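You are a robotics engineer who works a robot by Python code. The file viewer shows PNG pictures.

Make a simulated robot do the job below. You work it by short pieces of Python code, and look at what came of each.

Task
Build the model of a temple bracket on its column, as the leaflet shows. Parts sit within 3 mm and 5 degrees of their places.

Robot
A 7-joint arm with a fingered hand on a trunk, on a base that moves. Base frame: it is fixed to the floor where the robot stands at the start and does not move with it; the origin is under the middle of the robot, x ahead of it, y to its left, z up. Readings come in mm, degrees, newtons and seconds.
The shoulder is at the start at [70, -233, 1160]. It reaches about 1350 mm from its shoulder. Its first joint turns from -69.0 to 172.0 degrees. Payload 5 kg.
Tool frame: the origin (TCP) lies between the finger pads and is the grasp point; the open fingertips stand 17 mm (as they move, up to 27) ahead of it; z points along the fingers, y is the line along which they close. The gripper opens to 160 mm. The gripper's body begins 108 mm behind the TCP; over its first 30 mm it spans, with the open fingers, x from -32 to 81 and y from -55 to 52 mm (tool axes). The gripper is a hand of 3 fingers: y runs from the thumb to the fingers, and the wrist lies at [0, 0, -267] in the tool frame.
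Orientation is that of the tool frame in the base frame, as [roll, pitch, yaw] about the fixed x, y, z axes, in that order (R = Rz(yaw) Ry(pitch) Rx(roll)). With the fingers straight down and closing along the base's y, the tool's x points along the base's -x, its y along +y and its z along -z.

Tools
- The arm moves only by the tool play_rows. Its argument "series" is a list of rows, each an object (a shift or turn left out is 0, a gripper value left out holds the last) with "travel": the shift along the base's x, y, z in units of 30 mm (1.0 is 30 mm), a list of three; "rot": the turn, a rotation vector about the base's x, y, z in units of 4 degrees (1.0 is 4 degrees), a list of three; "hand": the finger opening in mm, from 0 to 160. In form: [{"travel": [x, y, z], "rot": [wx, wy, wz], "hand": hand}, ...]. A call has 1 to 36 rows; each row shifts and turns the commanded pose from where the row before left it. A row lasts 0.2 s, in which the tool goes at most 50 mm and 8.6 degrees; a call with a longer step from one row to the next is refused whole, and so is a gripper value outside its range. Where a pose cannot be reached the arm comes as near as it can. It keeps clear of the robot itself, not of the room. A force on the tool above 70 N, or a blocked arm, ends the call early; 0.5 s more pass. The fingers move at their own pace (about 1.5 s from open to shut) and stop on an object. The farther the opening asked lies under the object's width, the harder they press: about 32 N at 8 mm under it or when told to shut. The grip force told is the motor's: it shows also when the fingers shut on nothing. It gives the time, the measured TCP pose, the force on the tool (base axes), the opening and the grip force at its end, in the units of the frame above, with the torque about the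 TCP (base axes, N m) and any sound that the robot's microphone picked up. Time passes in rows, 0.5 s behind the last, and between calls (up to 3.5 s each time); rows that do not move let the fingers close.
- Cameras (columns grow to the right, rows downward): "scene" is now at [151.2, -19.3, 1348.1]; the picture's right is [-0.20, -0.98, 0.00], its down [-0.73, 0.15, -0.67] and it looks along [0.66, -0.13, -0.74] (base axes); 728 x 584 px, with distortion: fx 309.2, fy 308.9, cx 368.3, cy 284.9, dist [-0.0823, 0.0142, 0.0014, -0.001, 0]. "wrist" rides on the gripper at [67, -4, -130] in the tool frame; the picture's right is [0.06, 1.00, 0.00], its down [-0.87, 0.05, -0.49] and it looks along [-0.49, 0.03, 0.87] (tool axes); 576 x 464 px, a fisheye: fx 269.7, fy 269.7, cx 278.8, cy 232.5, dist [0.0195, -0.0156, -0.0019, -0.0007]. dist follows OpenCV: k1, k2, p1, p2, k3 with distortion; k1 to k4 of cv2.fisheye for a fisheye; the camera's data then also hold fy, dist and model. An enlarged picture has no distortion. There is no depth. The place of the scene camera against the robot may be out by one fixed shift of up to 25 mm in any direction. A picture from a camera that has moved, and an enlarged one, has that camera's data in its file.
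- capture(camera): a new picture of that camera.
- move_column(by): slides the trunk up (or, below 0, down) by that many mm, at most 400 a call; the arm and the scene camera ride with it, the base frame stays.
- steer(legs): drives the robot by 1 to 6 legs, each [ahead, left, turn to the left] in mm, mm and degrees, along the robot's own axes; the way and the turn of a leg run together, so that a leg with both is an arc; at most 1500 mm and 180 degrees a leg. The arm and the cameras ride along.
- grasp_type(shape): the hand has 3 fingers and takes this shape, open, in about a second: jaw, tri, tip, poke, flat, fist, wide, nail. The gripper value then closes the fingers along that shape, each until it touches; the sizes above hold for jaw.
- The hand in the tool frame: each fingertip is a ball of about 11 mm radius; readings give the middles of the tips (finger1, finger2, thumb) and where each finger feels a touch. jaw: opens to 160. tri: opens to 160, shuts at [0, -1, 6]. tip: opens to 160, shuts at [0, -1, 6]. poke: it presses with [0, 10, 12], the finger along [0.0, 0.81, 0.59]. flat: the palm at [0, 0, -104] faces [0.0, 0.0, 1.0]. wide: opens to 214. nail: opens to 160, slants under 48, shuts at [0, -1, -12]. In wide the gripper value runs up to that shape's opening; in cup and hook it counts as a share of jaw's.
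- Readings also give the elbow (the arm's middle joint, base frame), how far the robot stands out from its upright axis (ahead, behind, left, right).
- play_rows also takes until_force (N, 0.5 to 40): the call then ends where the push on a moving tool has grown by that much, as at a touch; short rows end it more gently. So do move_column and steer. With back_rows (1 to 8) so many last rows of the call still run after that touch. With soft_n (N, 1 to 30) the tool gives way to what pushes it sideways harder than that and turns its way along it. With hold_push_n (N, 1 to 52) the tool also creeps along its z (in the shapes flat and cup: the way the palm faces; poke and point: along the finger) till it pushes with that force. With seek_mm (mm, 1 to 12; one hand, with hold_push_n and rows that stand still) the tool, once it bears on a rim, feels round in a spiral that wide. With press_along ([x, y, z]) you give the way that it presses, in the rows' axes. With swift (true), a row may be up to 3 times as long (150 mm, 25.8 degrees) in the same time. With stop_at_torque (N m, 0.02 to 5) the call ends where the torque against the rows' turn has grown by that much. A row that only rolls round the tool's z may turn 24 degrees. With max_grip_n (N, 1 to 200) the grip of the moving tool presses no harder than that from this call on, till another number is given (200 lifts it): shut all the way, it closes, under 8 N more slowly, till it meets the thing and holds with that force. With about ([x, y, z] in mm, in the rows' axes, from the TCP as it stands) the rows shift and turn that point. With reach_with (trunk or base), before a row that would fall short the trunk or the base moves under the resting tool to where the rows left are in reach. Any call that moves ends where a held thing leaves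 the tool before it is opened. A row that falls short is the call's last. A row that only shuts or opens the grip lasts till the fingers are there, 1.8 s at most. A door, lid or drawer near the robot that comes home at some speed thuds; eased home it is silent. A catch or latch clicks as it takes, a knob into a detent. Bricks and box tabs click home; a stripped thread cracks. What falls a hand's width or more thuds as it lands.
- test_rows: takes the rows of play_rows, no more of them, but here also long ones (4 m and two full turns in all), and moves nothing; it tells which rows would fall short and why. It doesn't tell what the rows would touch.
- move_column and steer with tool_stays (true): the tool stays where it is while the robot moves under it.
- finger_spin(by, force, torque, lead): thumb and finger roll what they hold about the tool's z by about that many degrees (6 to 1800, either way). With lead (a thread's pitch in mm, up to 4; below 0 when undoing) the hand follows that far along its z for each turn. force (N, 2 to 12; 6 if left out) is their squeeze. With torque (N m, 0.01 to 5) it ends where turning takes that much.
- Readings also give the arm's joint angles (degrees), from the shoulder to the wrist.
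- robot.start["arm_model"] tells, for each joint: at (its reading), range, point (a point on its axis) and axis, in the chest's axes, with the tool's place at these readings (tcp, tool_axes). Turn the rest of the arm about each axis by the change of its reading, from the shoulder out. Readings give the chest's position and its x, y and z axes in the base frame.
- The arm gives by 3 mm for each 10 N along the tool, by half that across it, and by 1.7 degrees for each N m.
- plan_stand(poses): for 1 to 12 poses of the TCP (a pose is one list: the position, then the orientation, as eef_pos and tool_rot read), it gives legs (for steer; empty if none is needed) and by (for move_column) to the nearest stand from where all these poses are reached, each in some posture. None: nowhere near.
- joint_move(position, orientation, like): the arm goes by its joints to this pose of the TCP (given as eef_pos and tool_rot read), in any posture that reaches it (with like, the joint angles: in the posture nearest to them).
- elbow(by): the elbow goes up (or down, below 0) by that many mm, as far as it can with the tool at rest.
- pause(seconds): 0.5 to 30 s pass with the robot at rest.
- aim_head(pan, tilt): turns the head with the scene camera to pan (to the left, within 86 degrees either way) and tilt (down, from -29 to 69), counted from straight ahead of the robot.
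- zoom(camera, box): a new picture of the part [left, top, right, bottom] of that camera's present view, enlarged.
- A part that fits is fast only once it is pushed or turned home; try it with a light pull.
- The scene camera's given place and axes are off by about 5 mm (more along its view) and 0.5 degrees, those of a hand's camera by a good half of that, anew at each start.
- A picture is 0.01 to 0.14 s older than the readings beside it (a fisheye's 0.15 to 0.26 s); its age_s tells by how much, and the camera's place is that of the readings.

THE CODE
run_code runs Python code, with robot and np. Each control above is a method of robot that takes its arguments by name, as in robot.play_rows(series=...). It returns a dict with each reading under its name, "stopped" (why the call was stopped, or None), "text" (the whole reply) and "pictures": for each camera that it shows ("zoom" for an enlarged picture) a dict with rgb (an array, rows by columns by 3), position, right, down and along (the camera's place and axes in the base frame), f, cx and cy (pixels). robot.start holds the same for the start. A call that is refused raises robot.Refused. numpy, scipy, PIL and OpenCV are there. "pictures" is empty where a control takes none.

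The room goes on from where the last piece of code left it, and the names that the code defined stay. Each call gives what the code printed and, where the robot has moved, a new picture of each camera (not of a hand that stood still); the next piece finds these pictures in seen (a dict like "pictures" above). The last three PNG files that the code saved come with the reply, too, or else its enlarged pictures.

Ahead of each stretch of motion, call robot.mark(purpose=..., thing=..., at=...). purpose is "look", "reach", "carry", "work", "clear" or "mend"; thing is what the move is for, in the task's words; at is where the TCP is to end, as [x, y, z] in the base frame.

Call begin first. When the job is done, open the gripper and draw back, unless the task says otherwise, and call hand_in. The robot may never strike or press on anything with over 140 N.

Request:
begin()

```text
The code runs in /workdir/runs/start0.
time: 0.0
eef_pos: [454.8, 370.4, 1018.4]
tool_rot: [-180.0, -0.1, -180.0]
wrist_force: [-0.2, -0.1, 0.8]
moment: [-0.01, 0.0, 0.0]
width: 159.8
finger_force: 0.0
shape: jaw
fingertips: [[14.3, 89.9, 7.3], [-15.0, 90.0, 7.1], [0.0, -92.0, 4.2]]
joint angles: [130.0, -14.8, -97.3, 100.3, -63.6, 34.3, 120.8]
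elbow: [481.8, -54.3, 1501.4]
trunk travel left (down, up): [-550.0, 390.0]
robot x, y, heading: [0.6, 3.4, -0.1]
stands out: [582.0, 280.0, 473.0, 318.0]
chest position: [4.6, 0.5, 1160.9]
chest axes: [[1.0, 0.0, -0.0036], [0.0, 1.0, -0.0001], [0.0036, 0.0001, 1.0]]
head pan, tilt: [-11.4, 47.7]
at 0 s; pictures: scene, wrist
```

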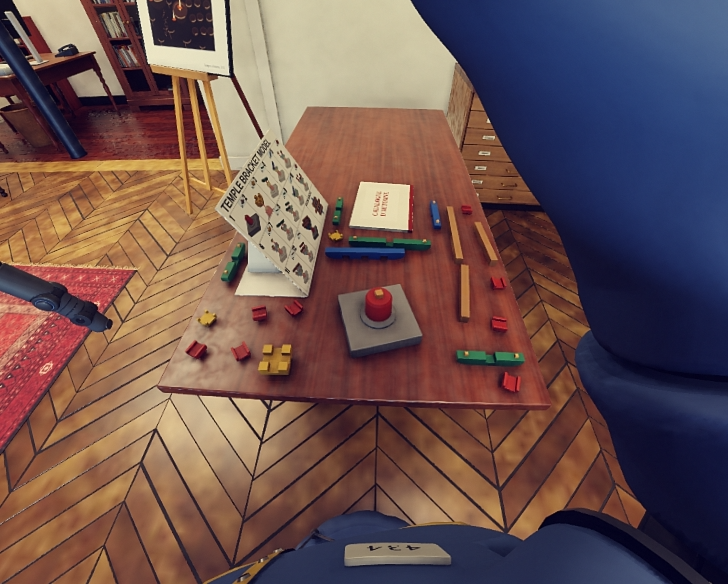

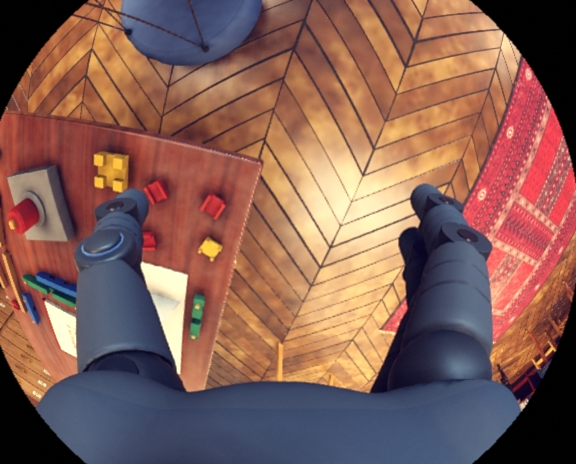

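```python
import os, json
print(os.getcwd())
print({k:v for k,v in robot.start.items() if k not in ('pictures','text')})
for k,v in robot.start['pictures'].items():
    print(k,{a:b for a,b in v.items() if a!='rgb'})
r=robot.zoom(camera='scene',box=[205,125,345,305])
print(r['text'])
print({a:b for a,b in r['pictures']['zoom'].items() if a!='rgb'}, r['pictures']['zoom']['rgb'].shape)
```

```text
/workdir/runs/start0
{'stopped': None, 'time': 0.0, 'eef_pos': [454.8, 370.4, 1018.4], 'tool_rot': [-180.0, -0.1, -180.0], 'wrist_force': [-0.2, -0.1, 0.8], 'moment': [-0.01, 0.0, 0.0], 'width': 159.8, 'finger_force': 0.0, 'shape': 'jaw', 'fingertips': [[14.3, 89.9, 7.3], [-15.0, 90.0, 7.1], [0.0, -92.0, 4.2]], 'joint angles': [130.0, -14.8, -97.3, 100.3, -63.6, 34.3, 120.8], 'elbow': [481.8, -54.3, 1501.4], 'trunk travel left (down, up)': [-550.0, 390.0], 'robot x, y, heading': [0.6, 3.4, -0.1], 'stands out': [582.0, 280.0, 473.0, 318.0], 'chest position': [4.6, 0.5, 1160.9], 'chest axes': [[1.0, 0.0, -0.0036], [0.0, 1.0, -0.0001], [0.0036, 0.0001, 1.0]], 'head pan, tilt': [-11.4, 47.7], 'arm_model': {'at': [130.04, -14.82, -97.3, 100.29, -63.64, 34.29, 120.79], 'range': [[-66.0, 170.0], [-23.0, 147.0], [-147.0, 147.0], [2.0, 144.0], [-84.0, 84.0], [-115.0, 115.0], [-172.0, 172.0]], 'point': [[65.8, -145.4, 0.8], [65.8, -233.3, 0.7], [190.1, -190.3, 106.0], [476.0, -53.6, 341.7], [400.1, 343.2, 206.9], [446.2, 370.4, 129.3], [446.6, 370.4, 74.4]], 'axis': [[0.0, -1.0, -0.0001], [0.646, 0.0001, -0.7633], [0.7379, 0.2557, 0.6246], [-0.6656, 0.1227, 0.7362], [0.7061, 0.423, 0.5679], [-0.5121, 0.8589, -0.003], [0.0062, 0.0002, -1.0]], 'slides': [False, False, False, False, False, False, False], 'tcp': [447.9, 370.4, -137.4], 'tool_axes': [[-1.0, -0.0002, -0.0062], [-0.0003, 1.0, 0.0002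], [0.0062, 0.0002, -1.0]]}}
scene {'position': array([ 151.2,  -19.3, 1348.1]), 'right': array([-1.983e-01, -9.801e-01,  8.000e-04]), 'down': array([-0.727 ,  0.1466, -0.6708]), 'along': array([ 0.6573, -0.1336, -0.7417]), 'f': 309.2, 'cx': 368.3, 'cy': 284.9, 'fy': 308.9, 'dist': array([-0.0823,  0.0142,  0.0014, -0.001 ,  0.    ]), 'model': 'radial', 'age_s': 0.024}
wrist {'position': array([ 389.1,  367.2, 1147.4]), 'right': array([-6.22e-02,  9.98e-01, -1.00e-04]), 'down': array([0.8698, 0.0543, 0.4903]), 'along': array([ 0.4894,  0.0304, -0.8715]), 'f': 269.7, 'cx': 278.8, 'cy': 232.5, 'fy': 269.7, 'dist': array([ 0.0195, -0.0156, -0.0019, -0.0007]), 'model': 'fisheye', 'age_s': 0.253}
3.09 times; it has an f, cx and cy of its own
{'position': array([ 151.2,  -19.3, 1348.1]), 'right': array([-1.983e-01, -9.801e-01,  8.000e-04]), 'down': array([-0.727 ,  0.1466, -0.6708]), 'along': array([ 0.6573, -0.1336, -0.7417]), 'f': 954.5, 'cx': 663.4, 'cy': 518.0, 'age_s': 0.024} (581, 728, 3)
at 0 s; pictures: 002_zoom.png
```

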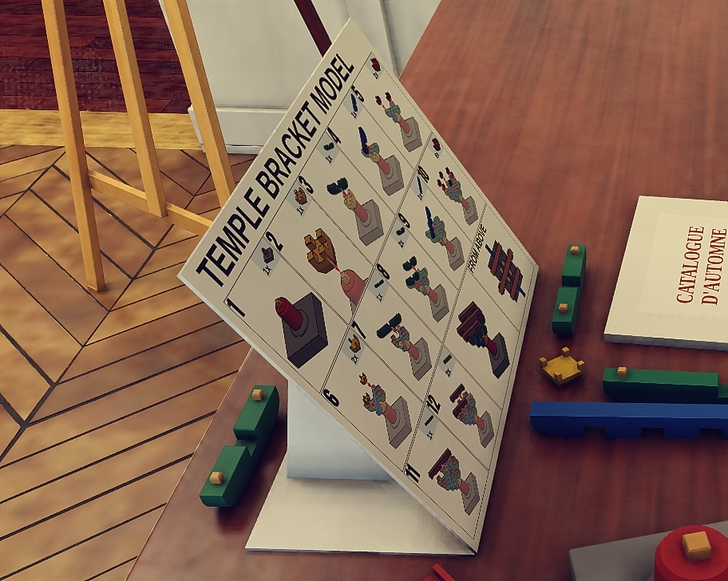

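```python
import cv2
from PIL import Image
def save(name,a): Image.fromarray(np.ascontiguousarray(a)).save(name)
def Z(box,cam='scene'):
    r=robot.zoom(camera=cam,box=[int(b) for b in box]); return r['pictures']['zoom']
def proj(p,P):
    P=np.atleast_2d(np.array(P,float)); d=P-p['position']
    x=d@p['right'];y=d@p['down'];z=d@p['along']
    m=p.get('model')
    if m=='fisheye':
        r=np.hypot(x,y);th=np.arctan2(r,z);k=p['dist']
        td=th*(1+k[0]*th**2+k[1]*th**4+k[2]*th**6+k[3]*th**8)
        s=td/np.maximum(r,1e-9)
        return np.c_[p['f']*x*s+p['cx'],p.get('fy',p['f'])*y*s+p['cy']]
    x=x/z;y=y/z
    if m=='radial':
        k1,k2,p1,p2,k3=p['dist'];r2=x*x+y*y;g=1+k1*r2+k2*r2**2+k3*r2**3
        x,y=x*g+2*p1*x*y+p2*(r2+2*x*x),y*g+p1*(r2+2*y*y)+2*p2*x*y
    return np.c_[p['f']*x+p['cx'],p.get('fy',p['f'])*y+p['cy']]
def ray(p,u,v):
    m=p.get('model');fy=p.get('fy',p['f'])
    K=np.array([[p['f'],0,p['cx']],[0,fy,p['cy']],[0,0,1.]])
    pt=np.array([[[u,v]]],float)
    if m=='fisheye': x,y=cv2.fisheye.undistortPoints(pt,K,np.array(p['dist'],float))[0,0]
    elif m=='radial': x,y=cv2.undistortPoints(pt,K,np.array(p['dist'],float))[0,0]
    else: x,y=(u-p['cx'])/p['f'],(v-p['cy'])/fy
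    d=x*p['right']+y*p['down']+p['along']; return d/np.linalg.norm(d)
def onz(p,u,v,z):
    d=ray(p,u,v);t=(z-p['position'][2])/d[2];return p['position']+t*d
z0=r['pictures']['zoom']
cor=[(178,276),(351,17),(539,268),(477,552)]  # TL,TR,BR,BL
rays=[ray(z0,*c) for c in cor]
# parallelogram: a*TL + c*BR = b*TR + d*BL
A=np.c_[rays[1],-rays[2],rays[3]]; s=np.linalg.solve(A,rays[0])
Q=[rays[0],rays[1]*s[0],rays[2]*s[1],rays[3]*s[2]]
print([np.linalg.norm(Q[1]-Q[0]),np.linalg.norm(Q[3]-Q[0])],(Q[1]-Q[0])@(Q[3]-Q[0]))
zs=[]
for x in (205,265):
  for y in (125,175,225):
    zs.append(Z([x,y,x+80,y+75]))
print([q['f'] for q in zs],[q['rgb'].shape for q in zs])
def mosaic(zs,O,U,V,W,H):
    uu,vv=np.meshgrid((np.arange(W)+.5)/W,(np.arange(H)+.5)/H)
    P=O+uu.reshape(-1,1)*U+vv.reshape(-1,1)*V
    acc=np.zeros((H,W,3));ws=np.zeros((H,W,1))
    for q in zs:
        uv=proj(q,P).reshape(H,W,2).astype(np.float32);h,w=q['rgb'].shape[:2]
        im=cv2.remap(q['rgb'],uv[...,0],uv[...,1],cv2.INTER_CUBIC)
        wt=np.clip(np.minimum(np.minimum(uv[...,0],w-1-uv[...,0]),np.minimum(uv[...,1],h-1-uv[...,1])),0,50)[...,None]
        acc+=im*wt;ws+=wt
    return (acc/np.maximum(ws,1e-6)).astype(np.uint8)
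asp=np.linalg.norm(Q[3]-Q[0])/np.linalg.norm(Q[1]-Q[0])
leaf=mosaic(zs,z0['position']+Q[0]*700,(Q[1]-Q[0])*700,(Q[3]-Q[0])*700,1600,int(1600*asp))
save('leaf.png',leaf)
```

```text
[np.float64(0.6174119951218852), np.float64(0.4474454465305488)] 0.00726282794137457
[2200.7, 2284.6, 2334.7, 2252.4, 2323.4, 2366.4] [(581, 728, 3), (581, 728, 3), (581, 728, 3), (581, 728, 3), (581, 728, 3), (581, 728, 3)]
at 0 s; pictures: leaf.png
```

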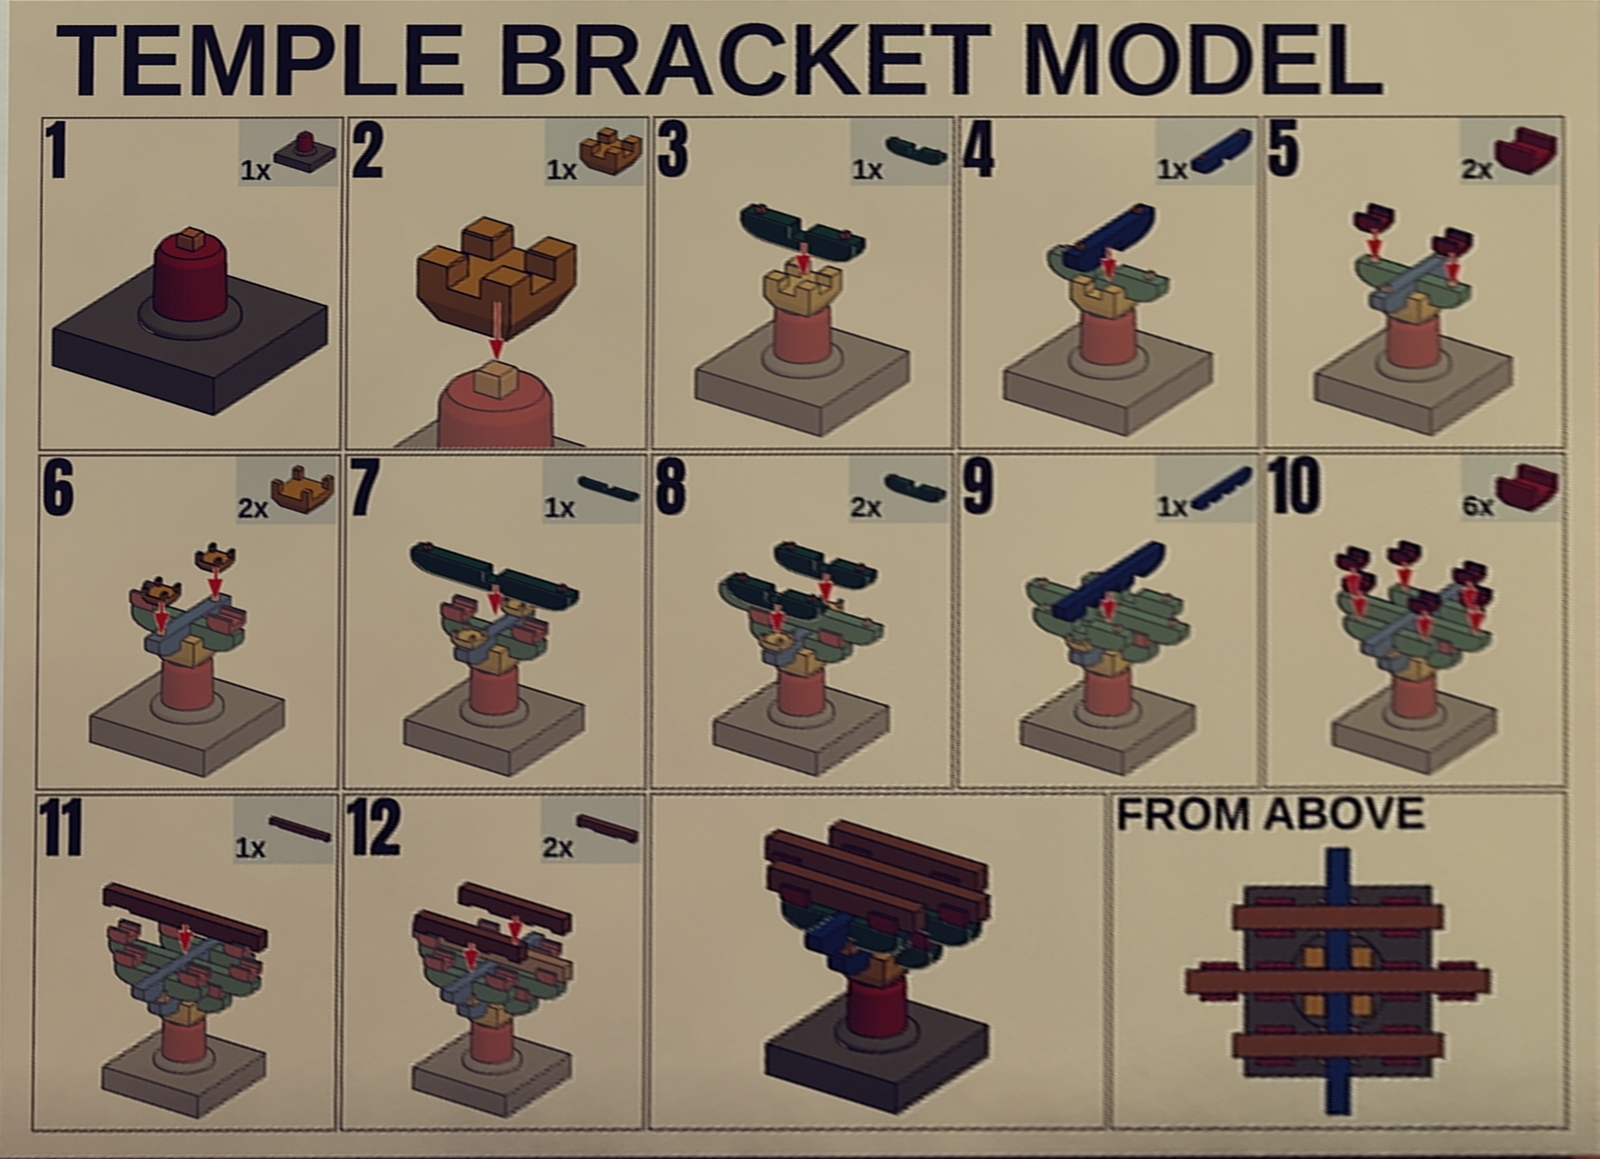

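```python
za=Z([175,290,305,390]); save('a.png',za['rgb'])
zb=Z([325,270,445,366]); save('b.png',zb['rgb'])
zc=Z([435,300,555,400]); save('c.png',zc['rgb'])
print(za['f'],zb['f'],zc['f'])
```

```text
1639.0 1853.8 1716.0
at 0 s; pictures: a.png, b.png, c.png
```

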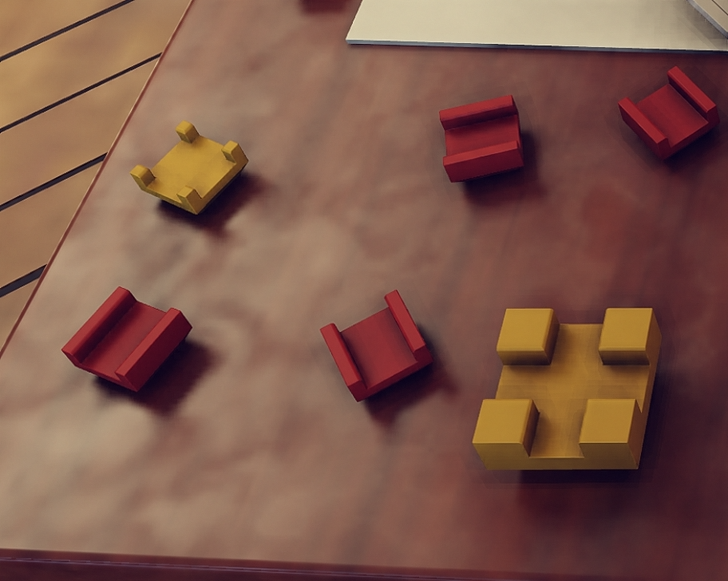

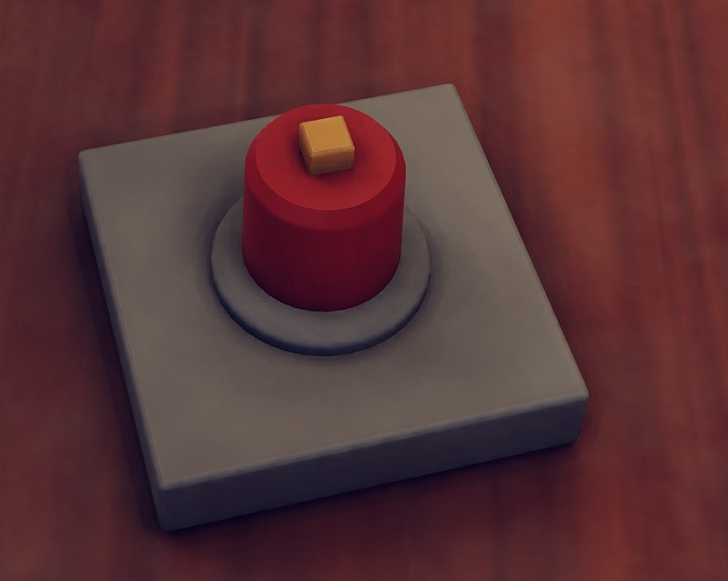

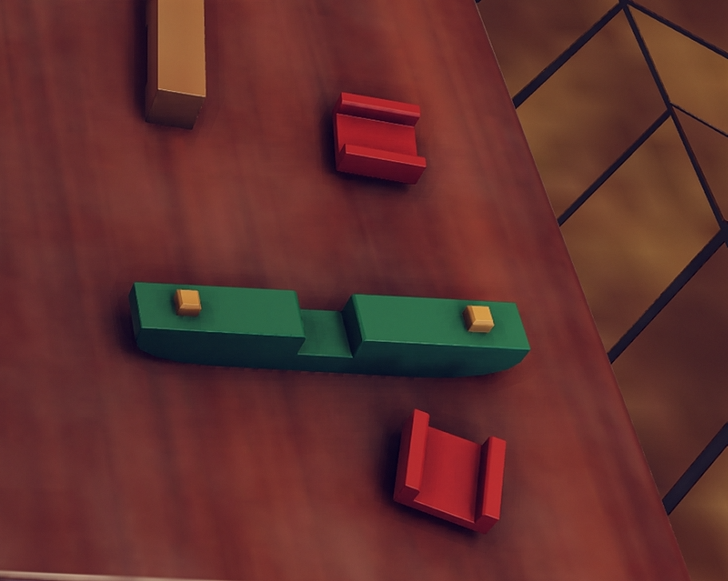

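```python
zd=Z([318,185,438,281]); save('d.png',zd['rgb'])
ze=Z([410,190,530,300]); save('e.png',ze['rgb'])
zf=Z([195,225,315,321]); save('f.png',zf['rgb'])
print(zd['f'],ze['f'],zf['f'])
```

```text
1841.3 1580.2 1804.1
at 0 s; pictures: d.png, e.png, f.png
```

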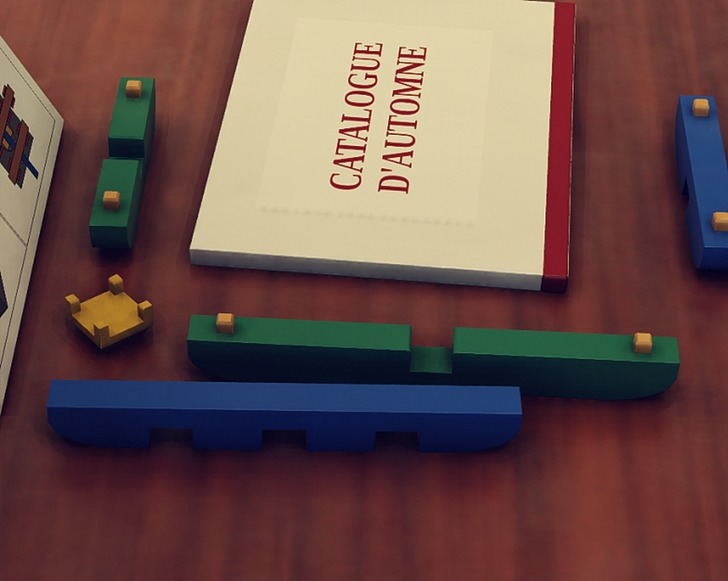

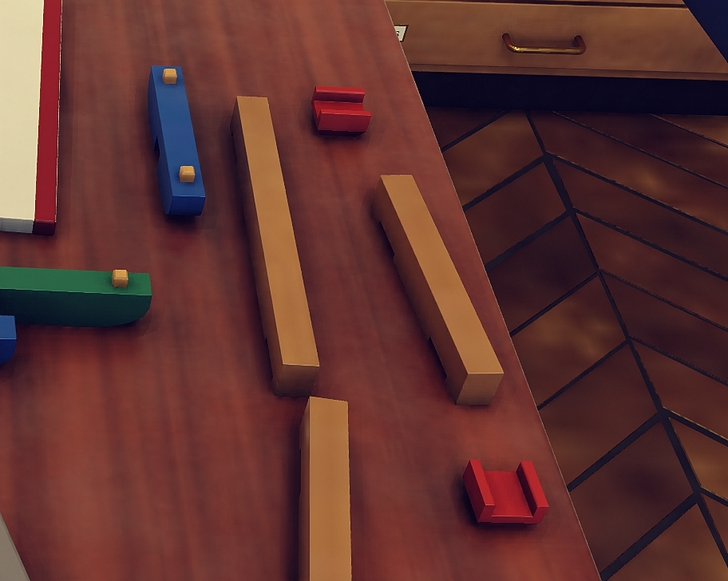

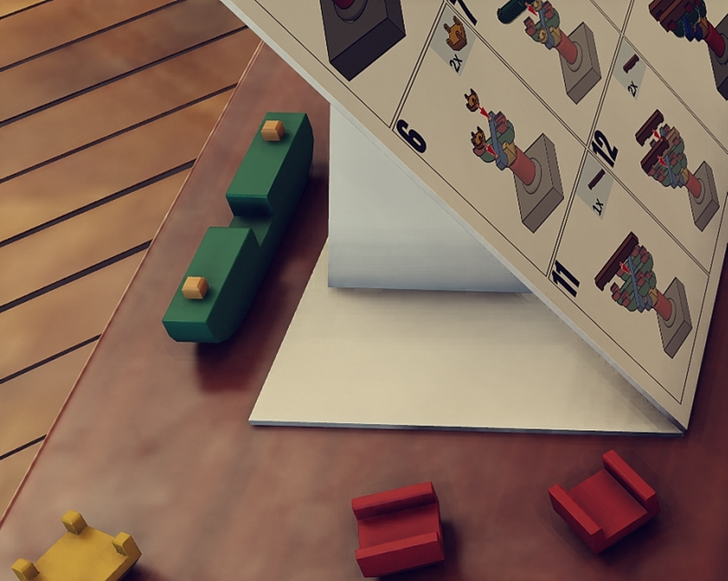

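```python
O=z0['position']+Q[0]*700;U=(Q[1]-Q[0])*700;V=(Q[3]-Q[0])*700
def panel(x0,y0,x1,y1,k=2.4):
    H=leaf.shape[0]
    im=mosaic(zs,O+U*x0/1600+V*y0/H,U*(x1-x0)/1600,V*(y1-y0)/H,int((x1-x0)*k),int((y1-y0)*k))
    return (np.clip((im/255.*1.35),0,1)**0.7*255).astype(np.uint8)
save('a.png',panel(650,790,1570,1135,1.9))
save('b.png',panel(35,450,960,790,1.9))
save('c.png',np.hstack([panel(955,450,1570,790,1.5),panel(35,795,650,1135,1.5)]))
```

```text
at 0 s; pictures: a.png, b.png, c.png
```

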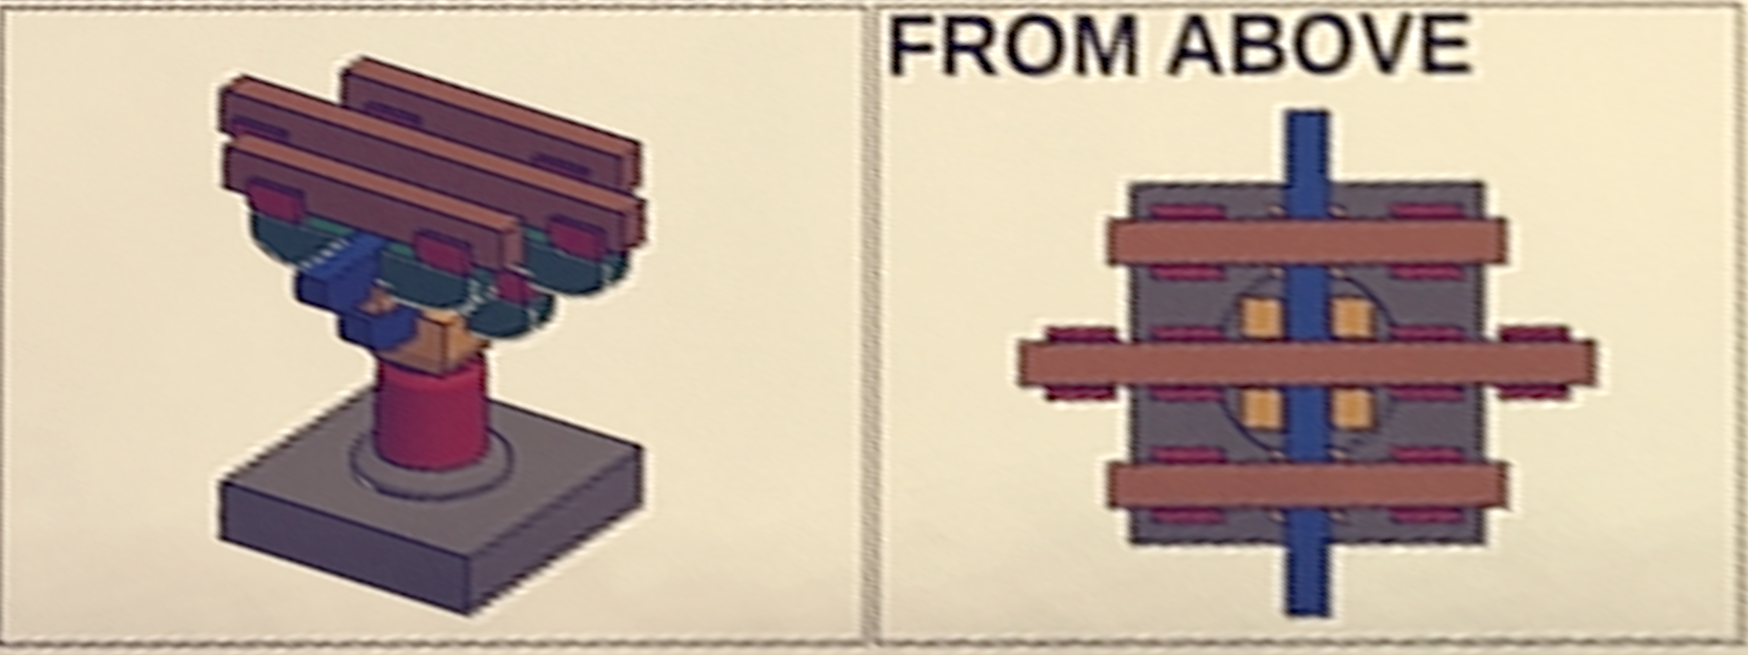

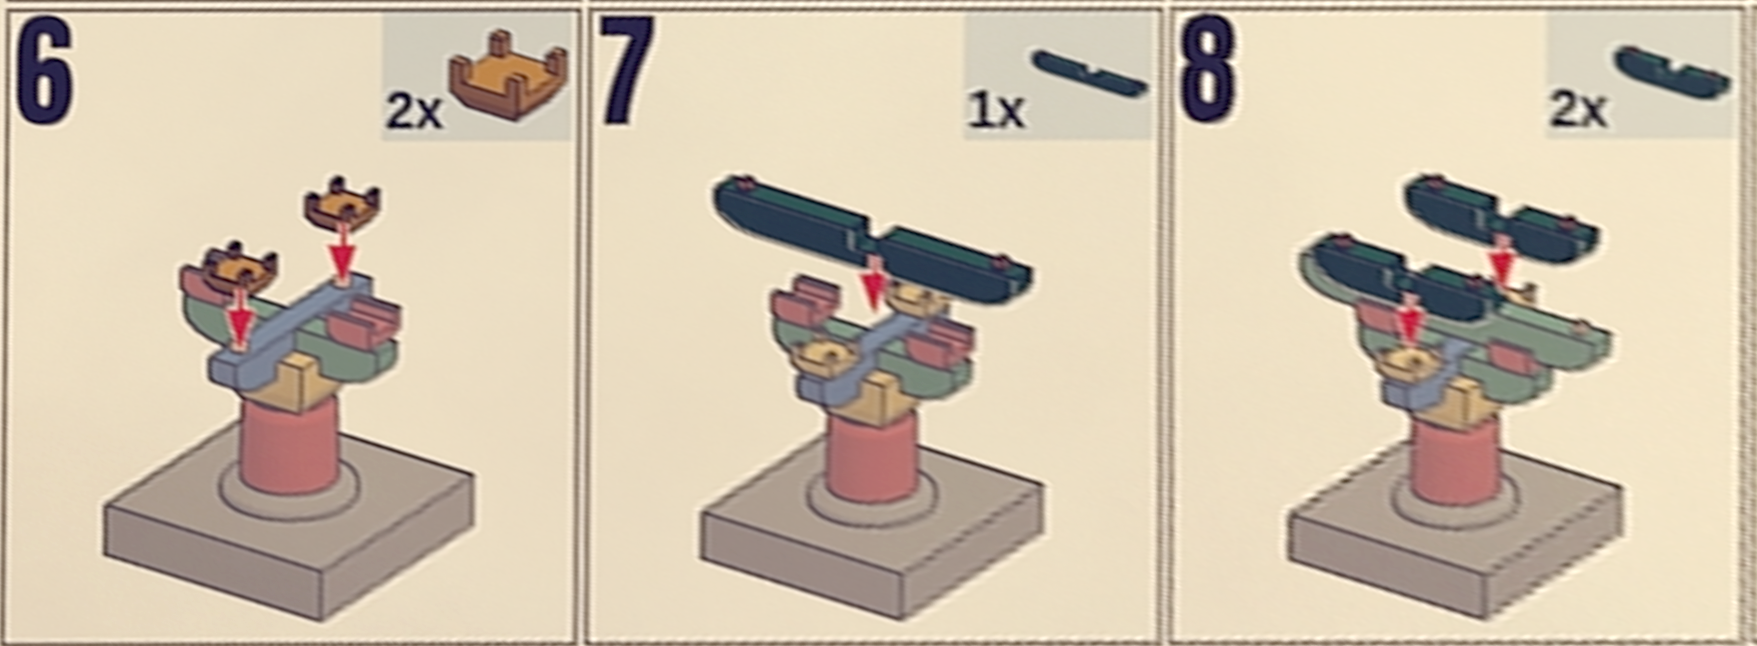

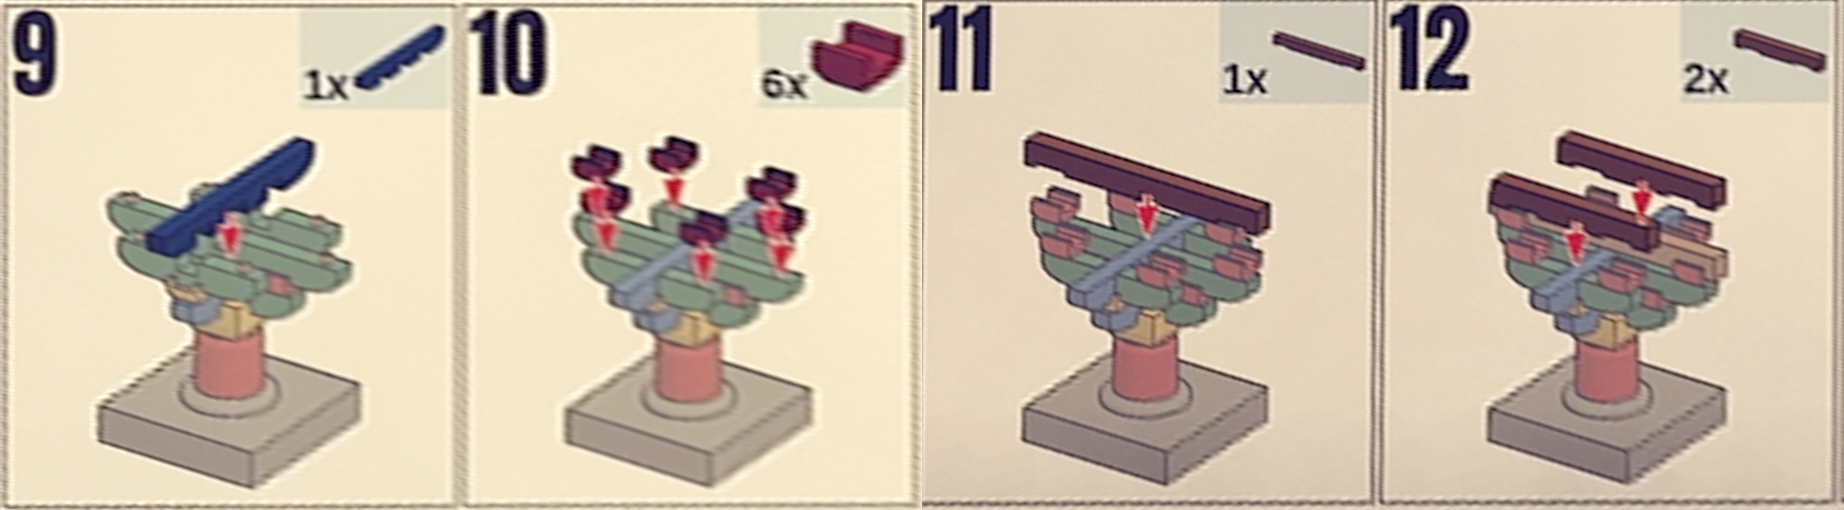

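```python
wa=Z([0,150,110,250],'wrist'); save('a.png',wa['rgb'])
wb=Z([80,135,180,215],'wrist'); save('b.png',wb['rgb'])
wc=Z([165,150,295,280],'wrist'); save('c.png',wc['rgb'])
for w in (wa,wb,wc): print({a:b for a,b in w.items() if a!='rgb'},w['rgb'].shape)
```

```text
{'position': array([ 389.1,  367.2, 1147.4]), 'right': array([-6.22e-02,  9.98e-01, -1.00e-04]), 'down': array([0.8698, 0.0543, 0.4903]), 'along': array([ 0.4894,  0.0304, -0.8715]), 'f': 533.6, 'cx': 959.6, 'cy': 401.6, 'age_s': 0.253} (576, 576, 3)
{'position': array([ 389.1,  367.2, 1147.4]), 'right': array([-6.22e-02,  9.98e-01, -1.00e-04]), 'down': array([0.8698, 0.0543, 0.4903]), 'along': array([ 0.4894,  0.0304, -0.8715]), 'f': 1006.4, 'cx': 961.3, 'cy': 557.9, 'age_s': 0.253} (576, 576, 3)
{'position': array([ 389.1,  367.2, 1147.4]), 'right': array([-6.22e-02,  9.98e-01, -1.00e-04]), 'down': array([0.8698, 0.0543, 0.4903]), 'along': array([ 0.4894,  0.0304, -0.8715]), 'f': 1099.1, 'cx': 507.8, 'cy': 368.3, 'age_s': 0.253} (576, 576, 3)
at 0 s; pictures: a.png, b.png, c.png
```

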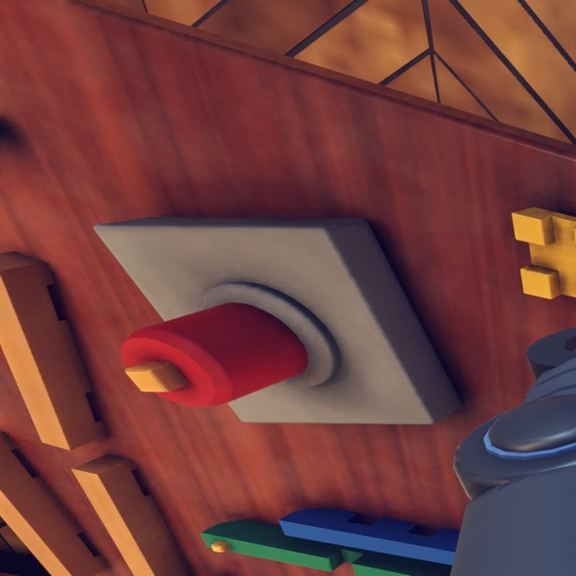

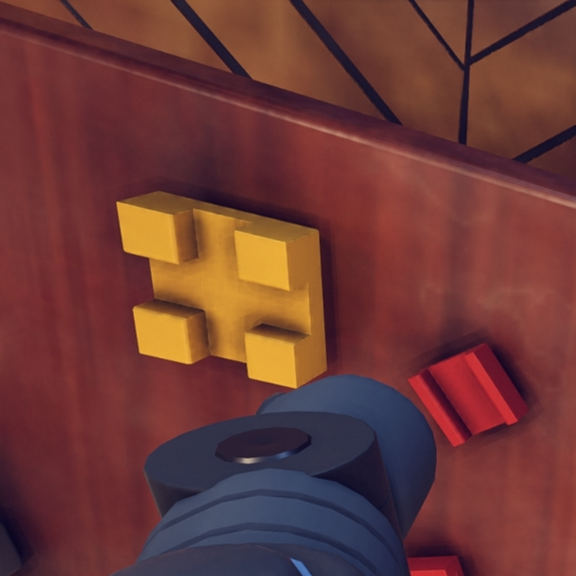

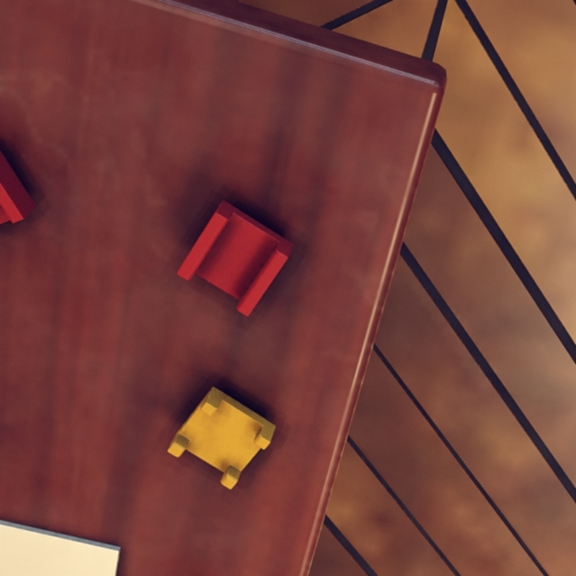

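```python
np.set_printoptions(precision=1,suppress=True,linewidth=170)
def tri(obs):
    A=np.zeros((3,3));b=np.zeros(3)
    for p,u,v in obs:
        d=ray(p,u,v);M=np.eye(3)-np.outer(d,d);A+=M;b+=M@p['position']
    X=np.linalg.solve(A,b)
    e=[np.linalg.norm(np.cross(X-p['position'],ray(p,u,v))) for p,u,v in obs]
    return X,np.array(e)
pairs=[((za,472,443),(wb,285,240)),((za,626,443),(wb,117,202)),((za,652,308),(wb,140,353)),((za,506,308),(wb,296,387)),
((zb,161,488),(wa,326,227)),((zb,589,394),(wa,94,226)),((zb,453,84),(wa,243,421)),((zb,79,152),(wa,433,423)),((zb,166,531),(wa,367,220)),
((za,62,349),(wc,293,245)),((za,120,287),(wc,248,316)),((za,192,327),(wc,178,273)),((za,346,41),(wc,120,547)),((zb,324,134),(wa,142,379))]
for pr in pairs: print(*tri(pr))
```

```text
[475.2 138.1 786. ] [4.4 4.4]
[465.9  82.6 783.5] [5. 5.]
[521.2  71.7 783.4] [3.8 3.8]
[530.3 127.6 786.3] [3.5 3.5]
[485.8 -51.8 776.1] [3.6 3.6]
[ 495.6 -211.7  772.6] [3.9 3.9]
[ 650.8 -202.6  773.7] [2.4 2.4]
[640.2 -43.4 778.5] [2.1 2.1]
[486.1 -52.6 746.7] [4.5 4.5]
[548.8 299.6 778. ] [1.3 1.3]
[576.3 282.5 778.2] [3.4 3.4]
[561.8 256.  768.1] [6.4 6.4]
[709.6 213.4 757.4] [0.8 0.8]
[ 567.8 -126.3  852.7] [2. 2.]
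at 0 s; pictures: none, as the robot has not moved
```

```python
def hv(p,lo,hi,z0_):
    # height of a vertical edge whose foot is on z0_
    P=onz(p,*lo,z0_); d=ray(p,*hi); t=((P-p['position'])[:2]@d[:2])/(d[:2]@d[:2]); return (p['position']+t*d)[2]-z0_
T=748
print('base h',hv(zb,(166,531),(161,488),T),hv(zb,(578,441),(589,394),T))
print('beam h',hv(zc,(146,121),(158,90),T),hv(zc,(193,128),(206,96),T), hv(ze,(455,403),(467,373),T))
def show(name,p,pts,z):
    P=np.array([onz(p,u,v,z) for u,v in pts]); 
    print(name,P.mean(0),[round(float(np.linalg.norm(P[i]-P[(i+1)%len(P)])),1) for i in range(len(P))],'ang',[round(float(np.degrees(np.arctan2(*(P[(i+1)%len(P)]-P[i])[1::-1]))),1) for i in range(len(P))])
show('base',zb,[(161,488),(589,394),(453,84),(79,152)],T+30)
show('big',za,[(472,443),(626,443),(652,308),(506,308)],T+36)
show('ear',za,[(472,443),(522,443),(532,399),(483,399)],T+36)
show('red',zc,[(414,410),(506,440),(500,518),(405,486)],T+18)
show('green',zc,[(134,283),(516,303),(530,349),(141,328)],T+26)
show('gnotch',zc,[(296,291),(353,294),(362,341),(304,337)],T+26)
show('gpeg',zc,[(188,297),(481,313)],T+32)
show('glong',zd,[(190,315),(679,337),(680,364),(187,341)],T+26)
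show('blong',zd,[(51,380),(521,387),(522,415),(47,407)],T+26)
show('beamL',ze,[(236,97),(268,97),(319,366),(283,364)],T+24)
show('beamS',ze,[(380,176),(412,175),(503,373),(467,373)],T+24)
zs0=[za,zb,zc,zd,ze,zf]
def plan(zs,z,x0=380,x1=1200,y0=-620,y1=400,k=1.5):
    return mosaic(zs,np.array([x1,y1,z]),np.array([0,y0-y1,0.]),np.array([x0-x1,0,0.]),int((y1-y0)*k),int((x1-x0)*k))
zs0+= [Z([420,245,540,340]),Z([270,300,390,400]),Z([380,310,500,410]),Z([280,240,400,336])]
im=plan(zs0,T+20)
im=np.ascontiguousarray((np.clip(im/255*1.3,0,1)**.8*255).astype(np.uint8))
for x in range(400,1200,100): cv2.line(im,(0,int((1200-x)*1.5)),(im.shape[1],int((1200-x)*1.5)),(200,200,200),1);cv2.putText(im,str(x),(2,int((1200-x)*1.5)-3),0,.5,(255,255,255),1)
for y in range(-600,400,100): cv2.line(im,(int((400-y)*1.5),0),(int((400-y)*1.5),im.shape[0]),(200,200,200),1);cv2.putText(im,str(y),(int((400-y)*1.5)+2,14),0,.5,(255,255,255),1)
save('a.png',im)
```

```text
base h 30.301902487020357 31.856264609081563
beam h 22.215521806674246 22.82097676377441 22.213113933320187
base [ 562.6 -125.7  778. ] [157.9, 156.2, 157.5, 157.4] ang [-87.4, 2.9, 92.2, -177.3]
big [494. 106. 784.] [57.1, 57.4, 57.5, 57.4] ang [-101.4, -11.4, 78.6, 169.1]
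ear [478.4 128.7 784. ] [18.5, 17.9, 18.5, 17.9] ang [-101.4, -10.8, 78.6, 169.2]
red [ 352.8 -357.2  766. ] [31.7, 31.0, 31.7, 31.0] ang [-122.7, 146.1, 57.3, -34.0]
green [ 412.1 -335.7  774. ] [141.8, 19.0, 141.5, 18.9] ang [-104.8, 164.5, 75.1, -14.7]
gnotch [ 412.1 -335.4  774. ] [21.2, 19.6, 21.0, 19.2] ang [-104.9, 162.3, 74.1, -17.3]
gpeg [ 413.  -336.1  780. ] [107.0, 107.0] ang [-105.0, 75.0]
glong [ 817.3 -217.7  774. ] [238.0, 20.1, 236.4, 19.7] ang [-105.4, 162.1, 74.5, -13.3]
blong [ 790.  -139.7  774. ] [221.7, 19.6, 220.7, 19.0] ang [-102.7, 165.4, 77.2, -11.8]
beamL [ 830.3 -423.2  772. ] [20.5, 252.7, 19.0, 251.0] ang [-101.4, 164.1, 73.9, -15.6]
beamS [ 769.7 -497.1  772. ] [19.6, 174.6, 19.1, 173.6] ang [-98.4, 170.3, 78.6, -9.6]
at 0 s; pictures: a.png
```

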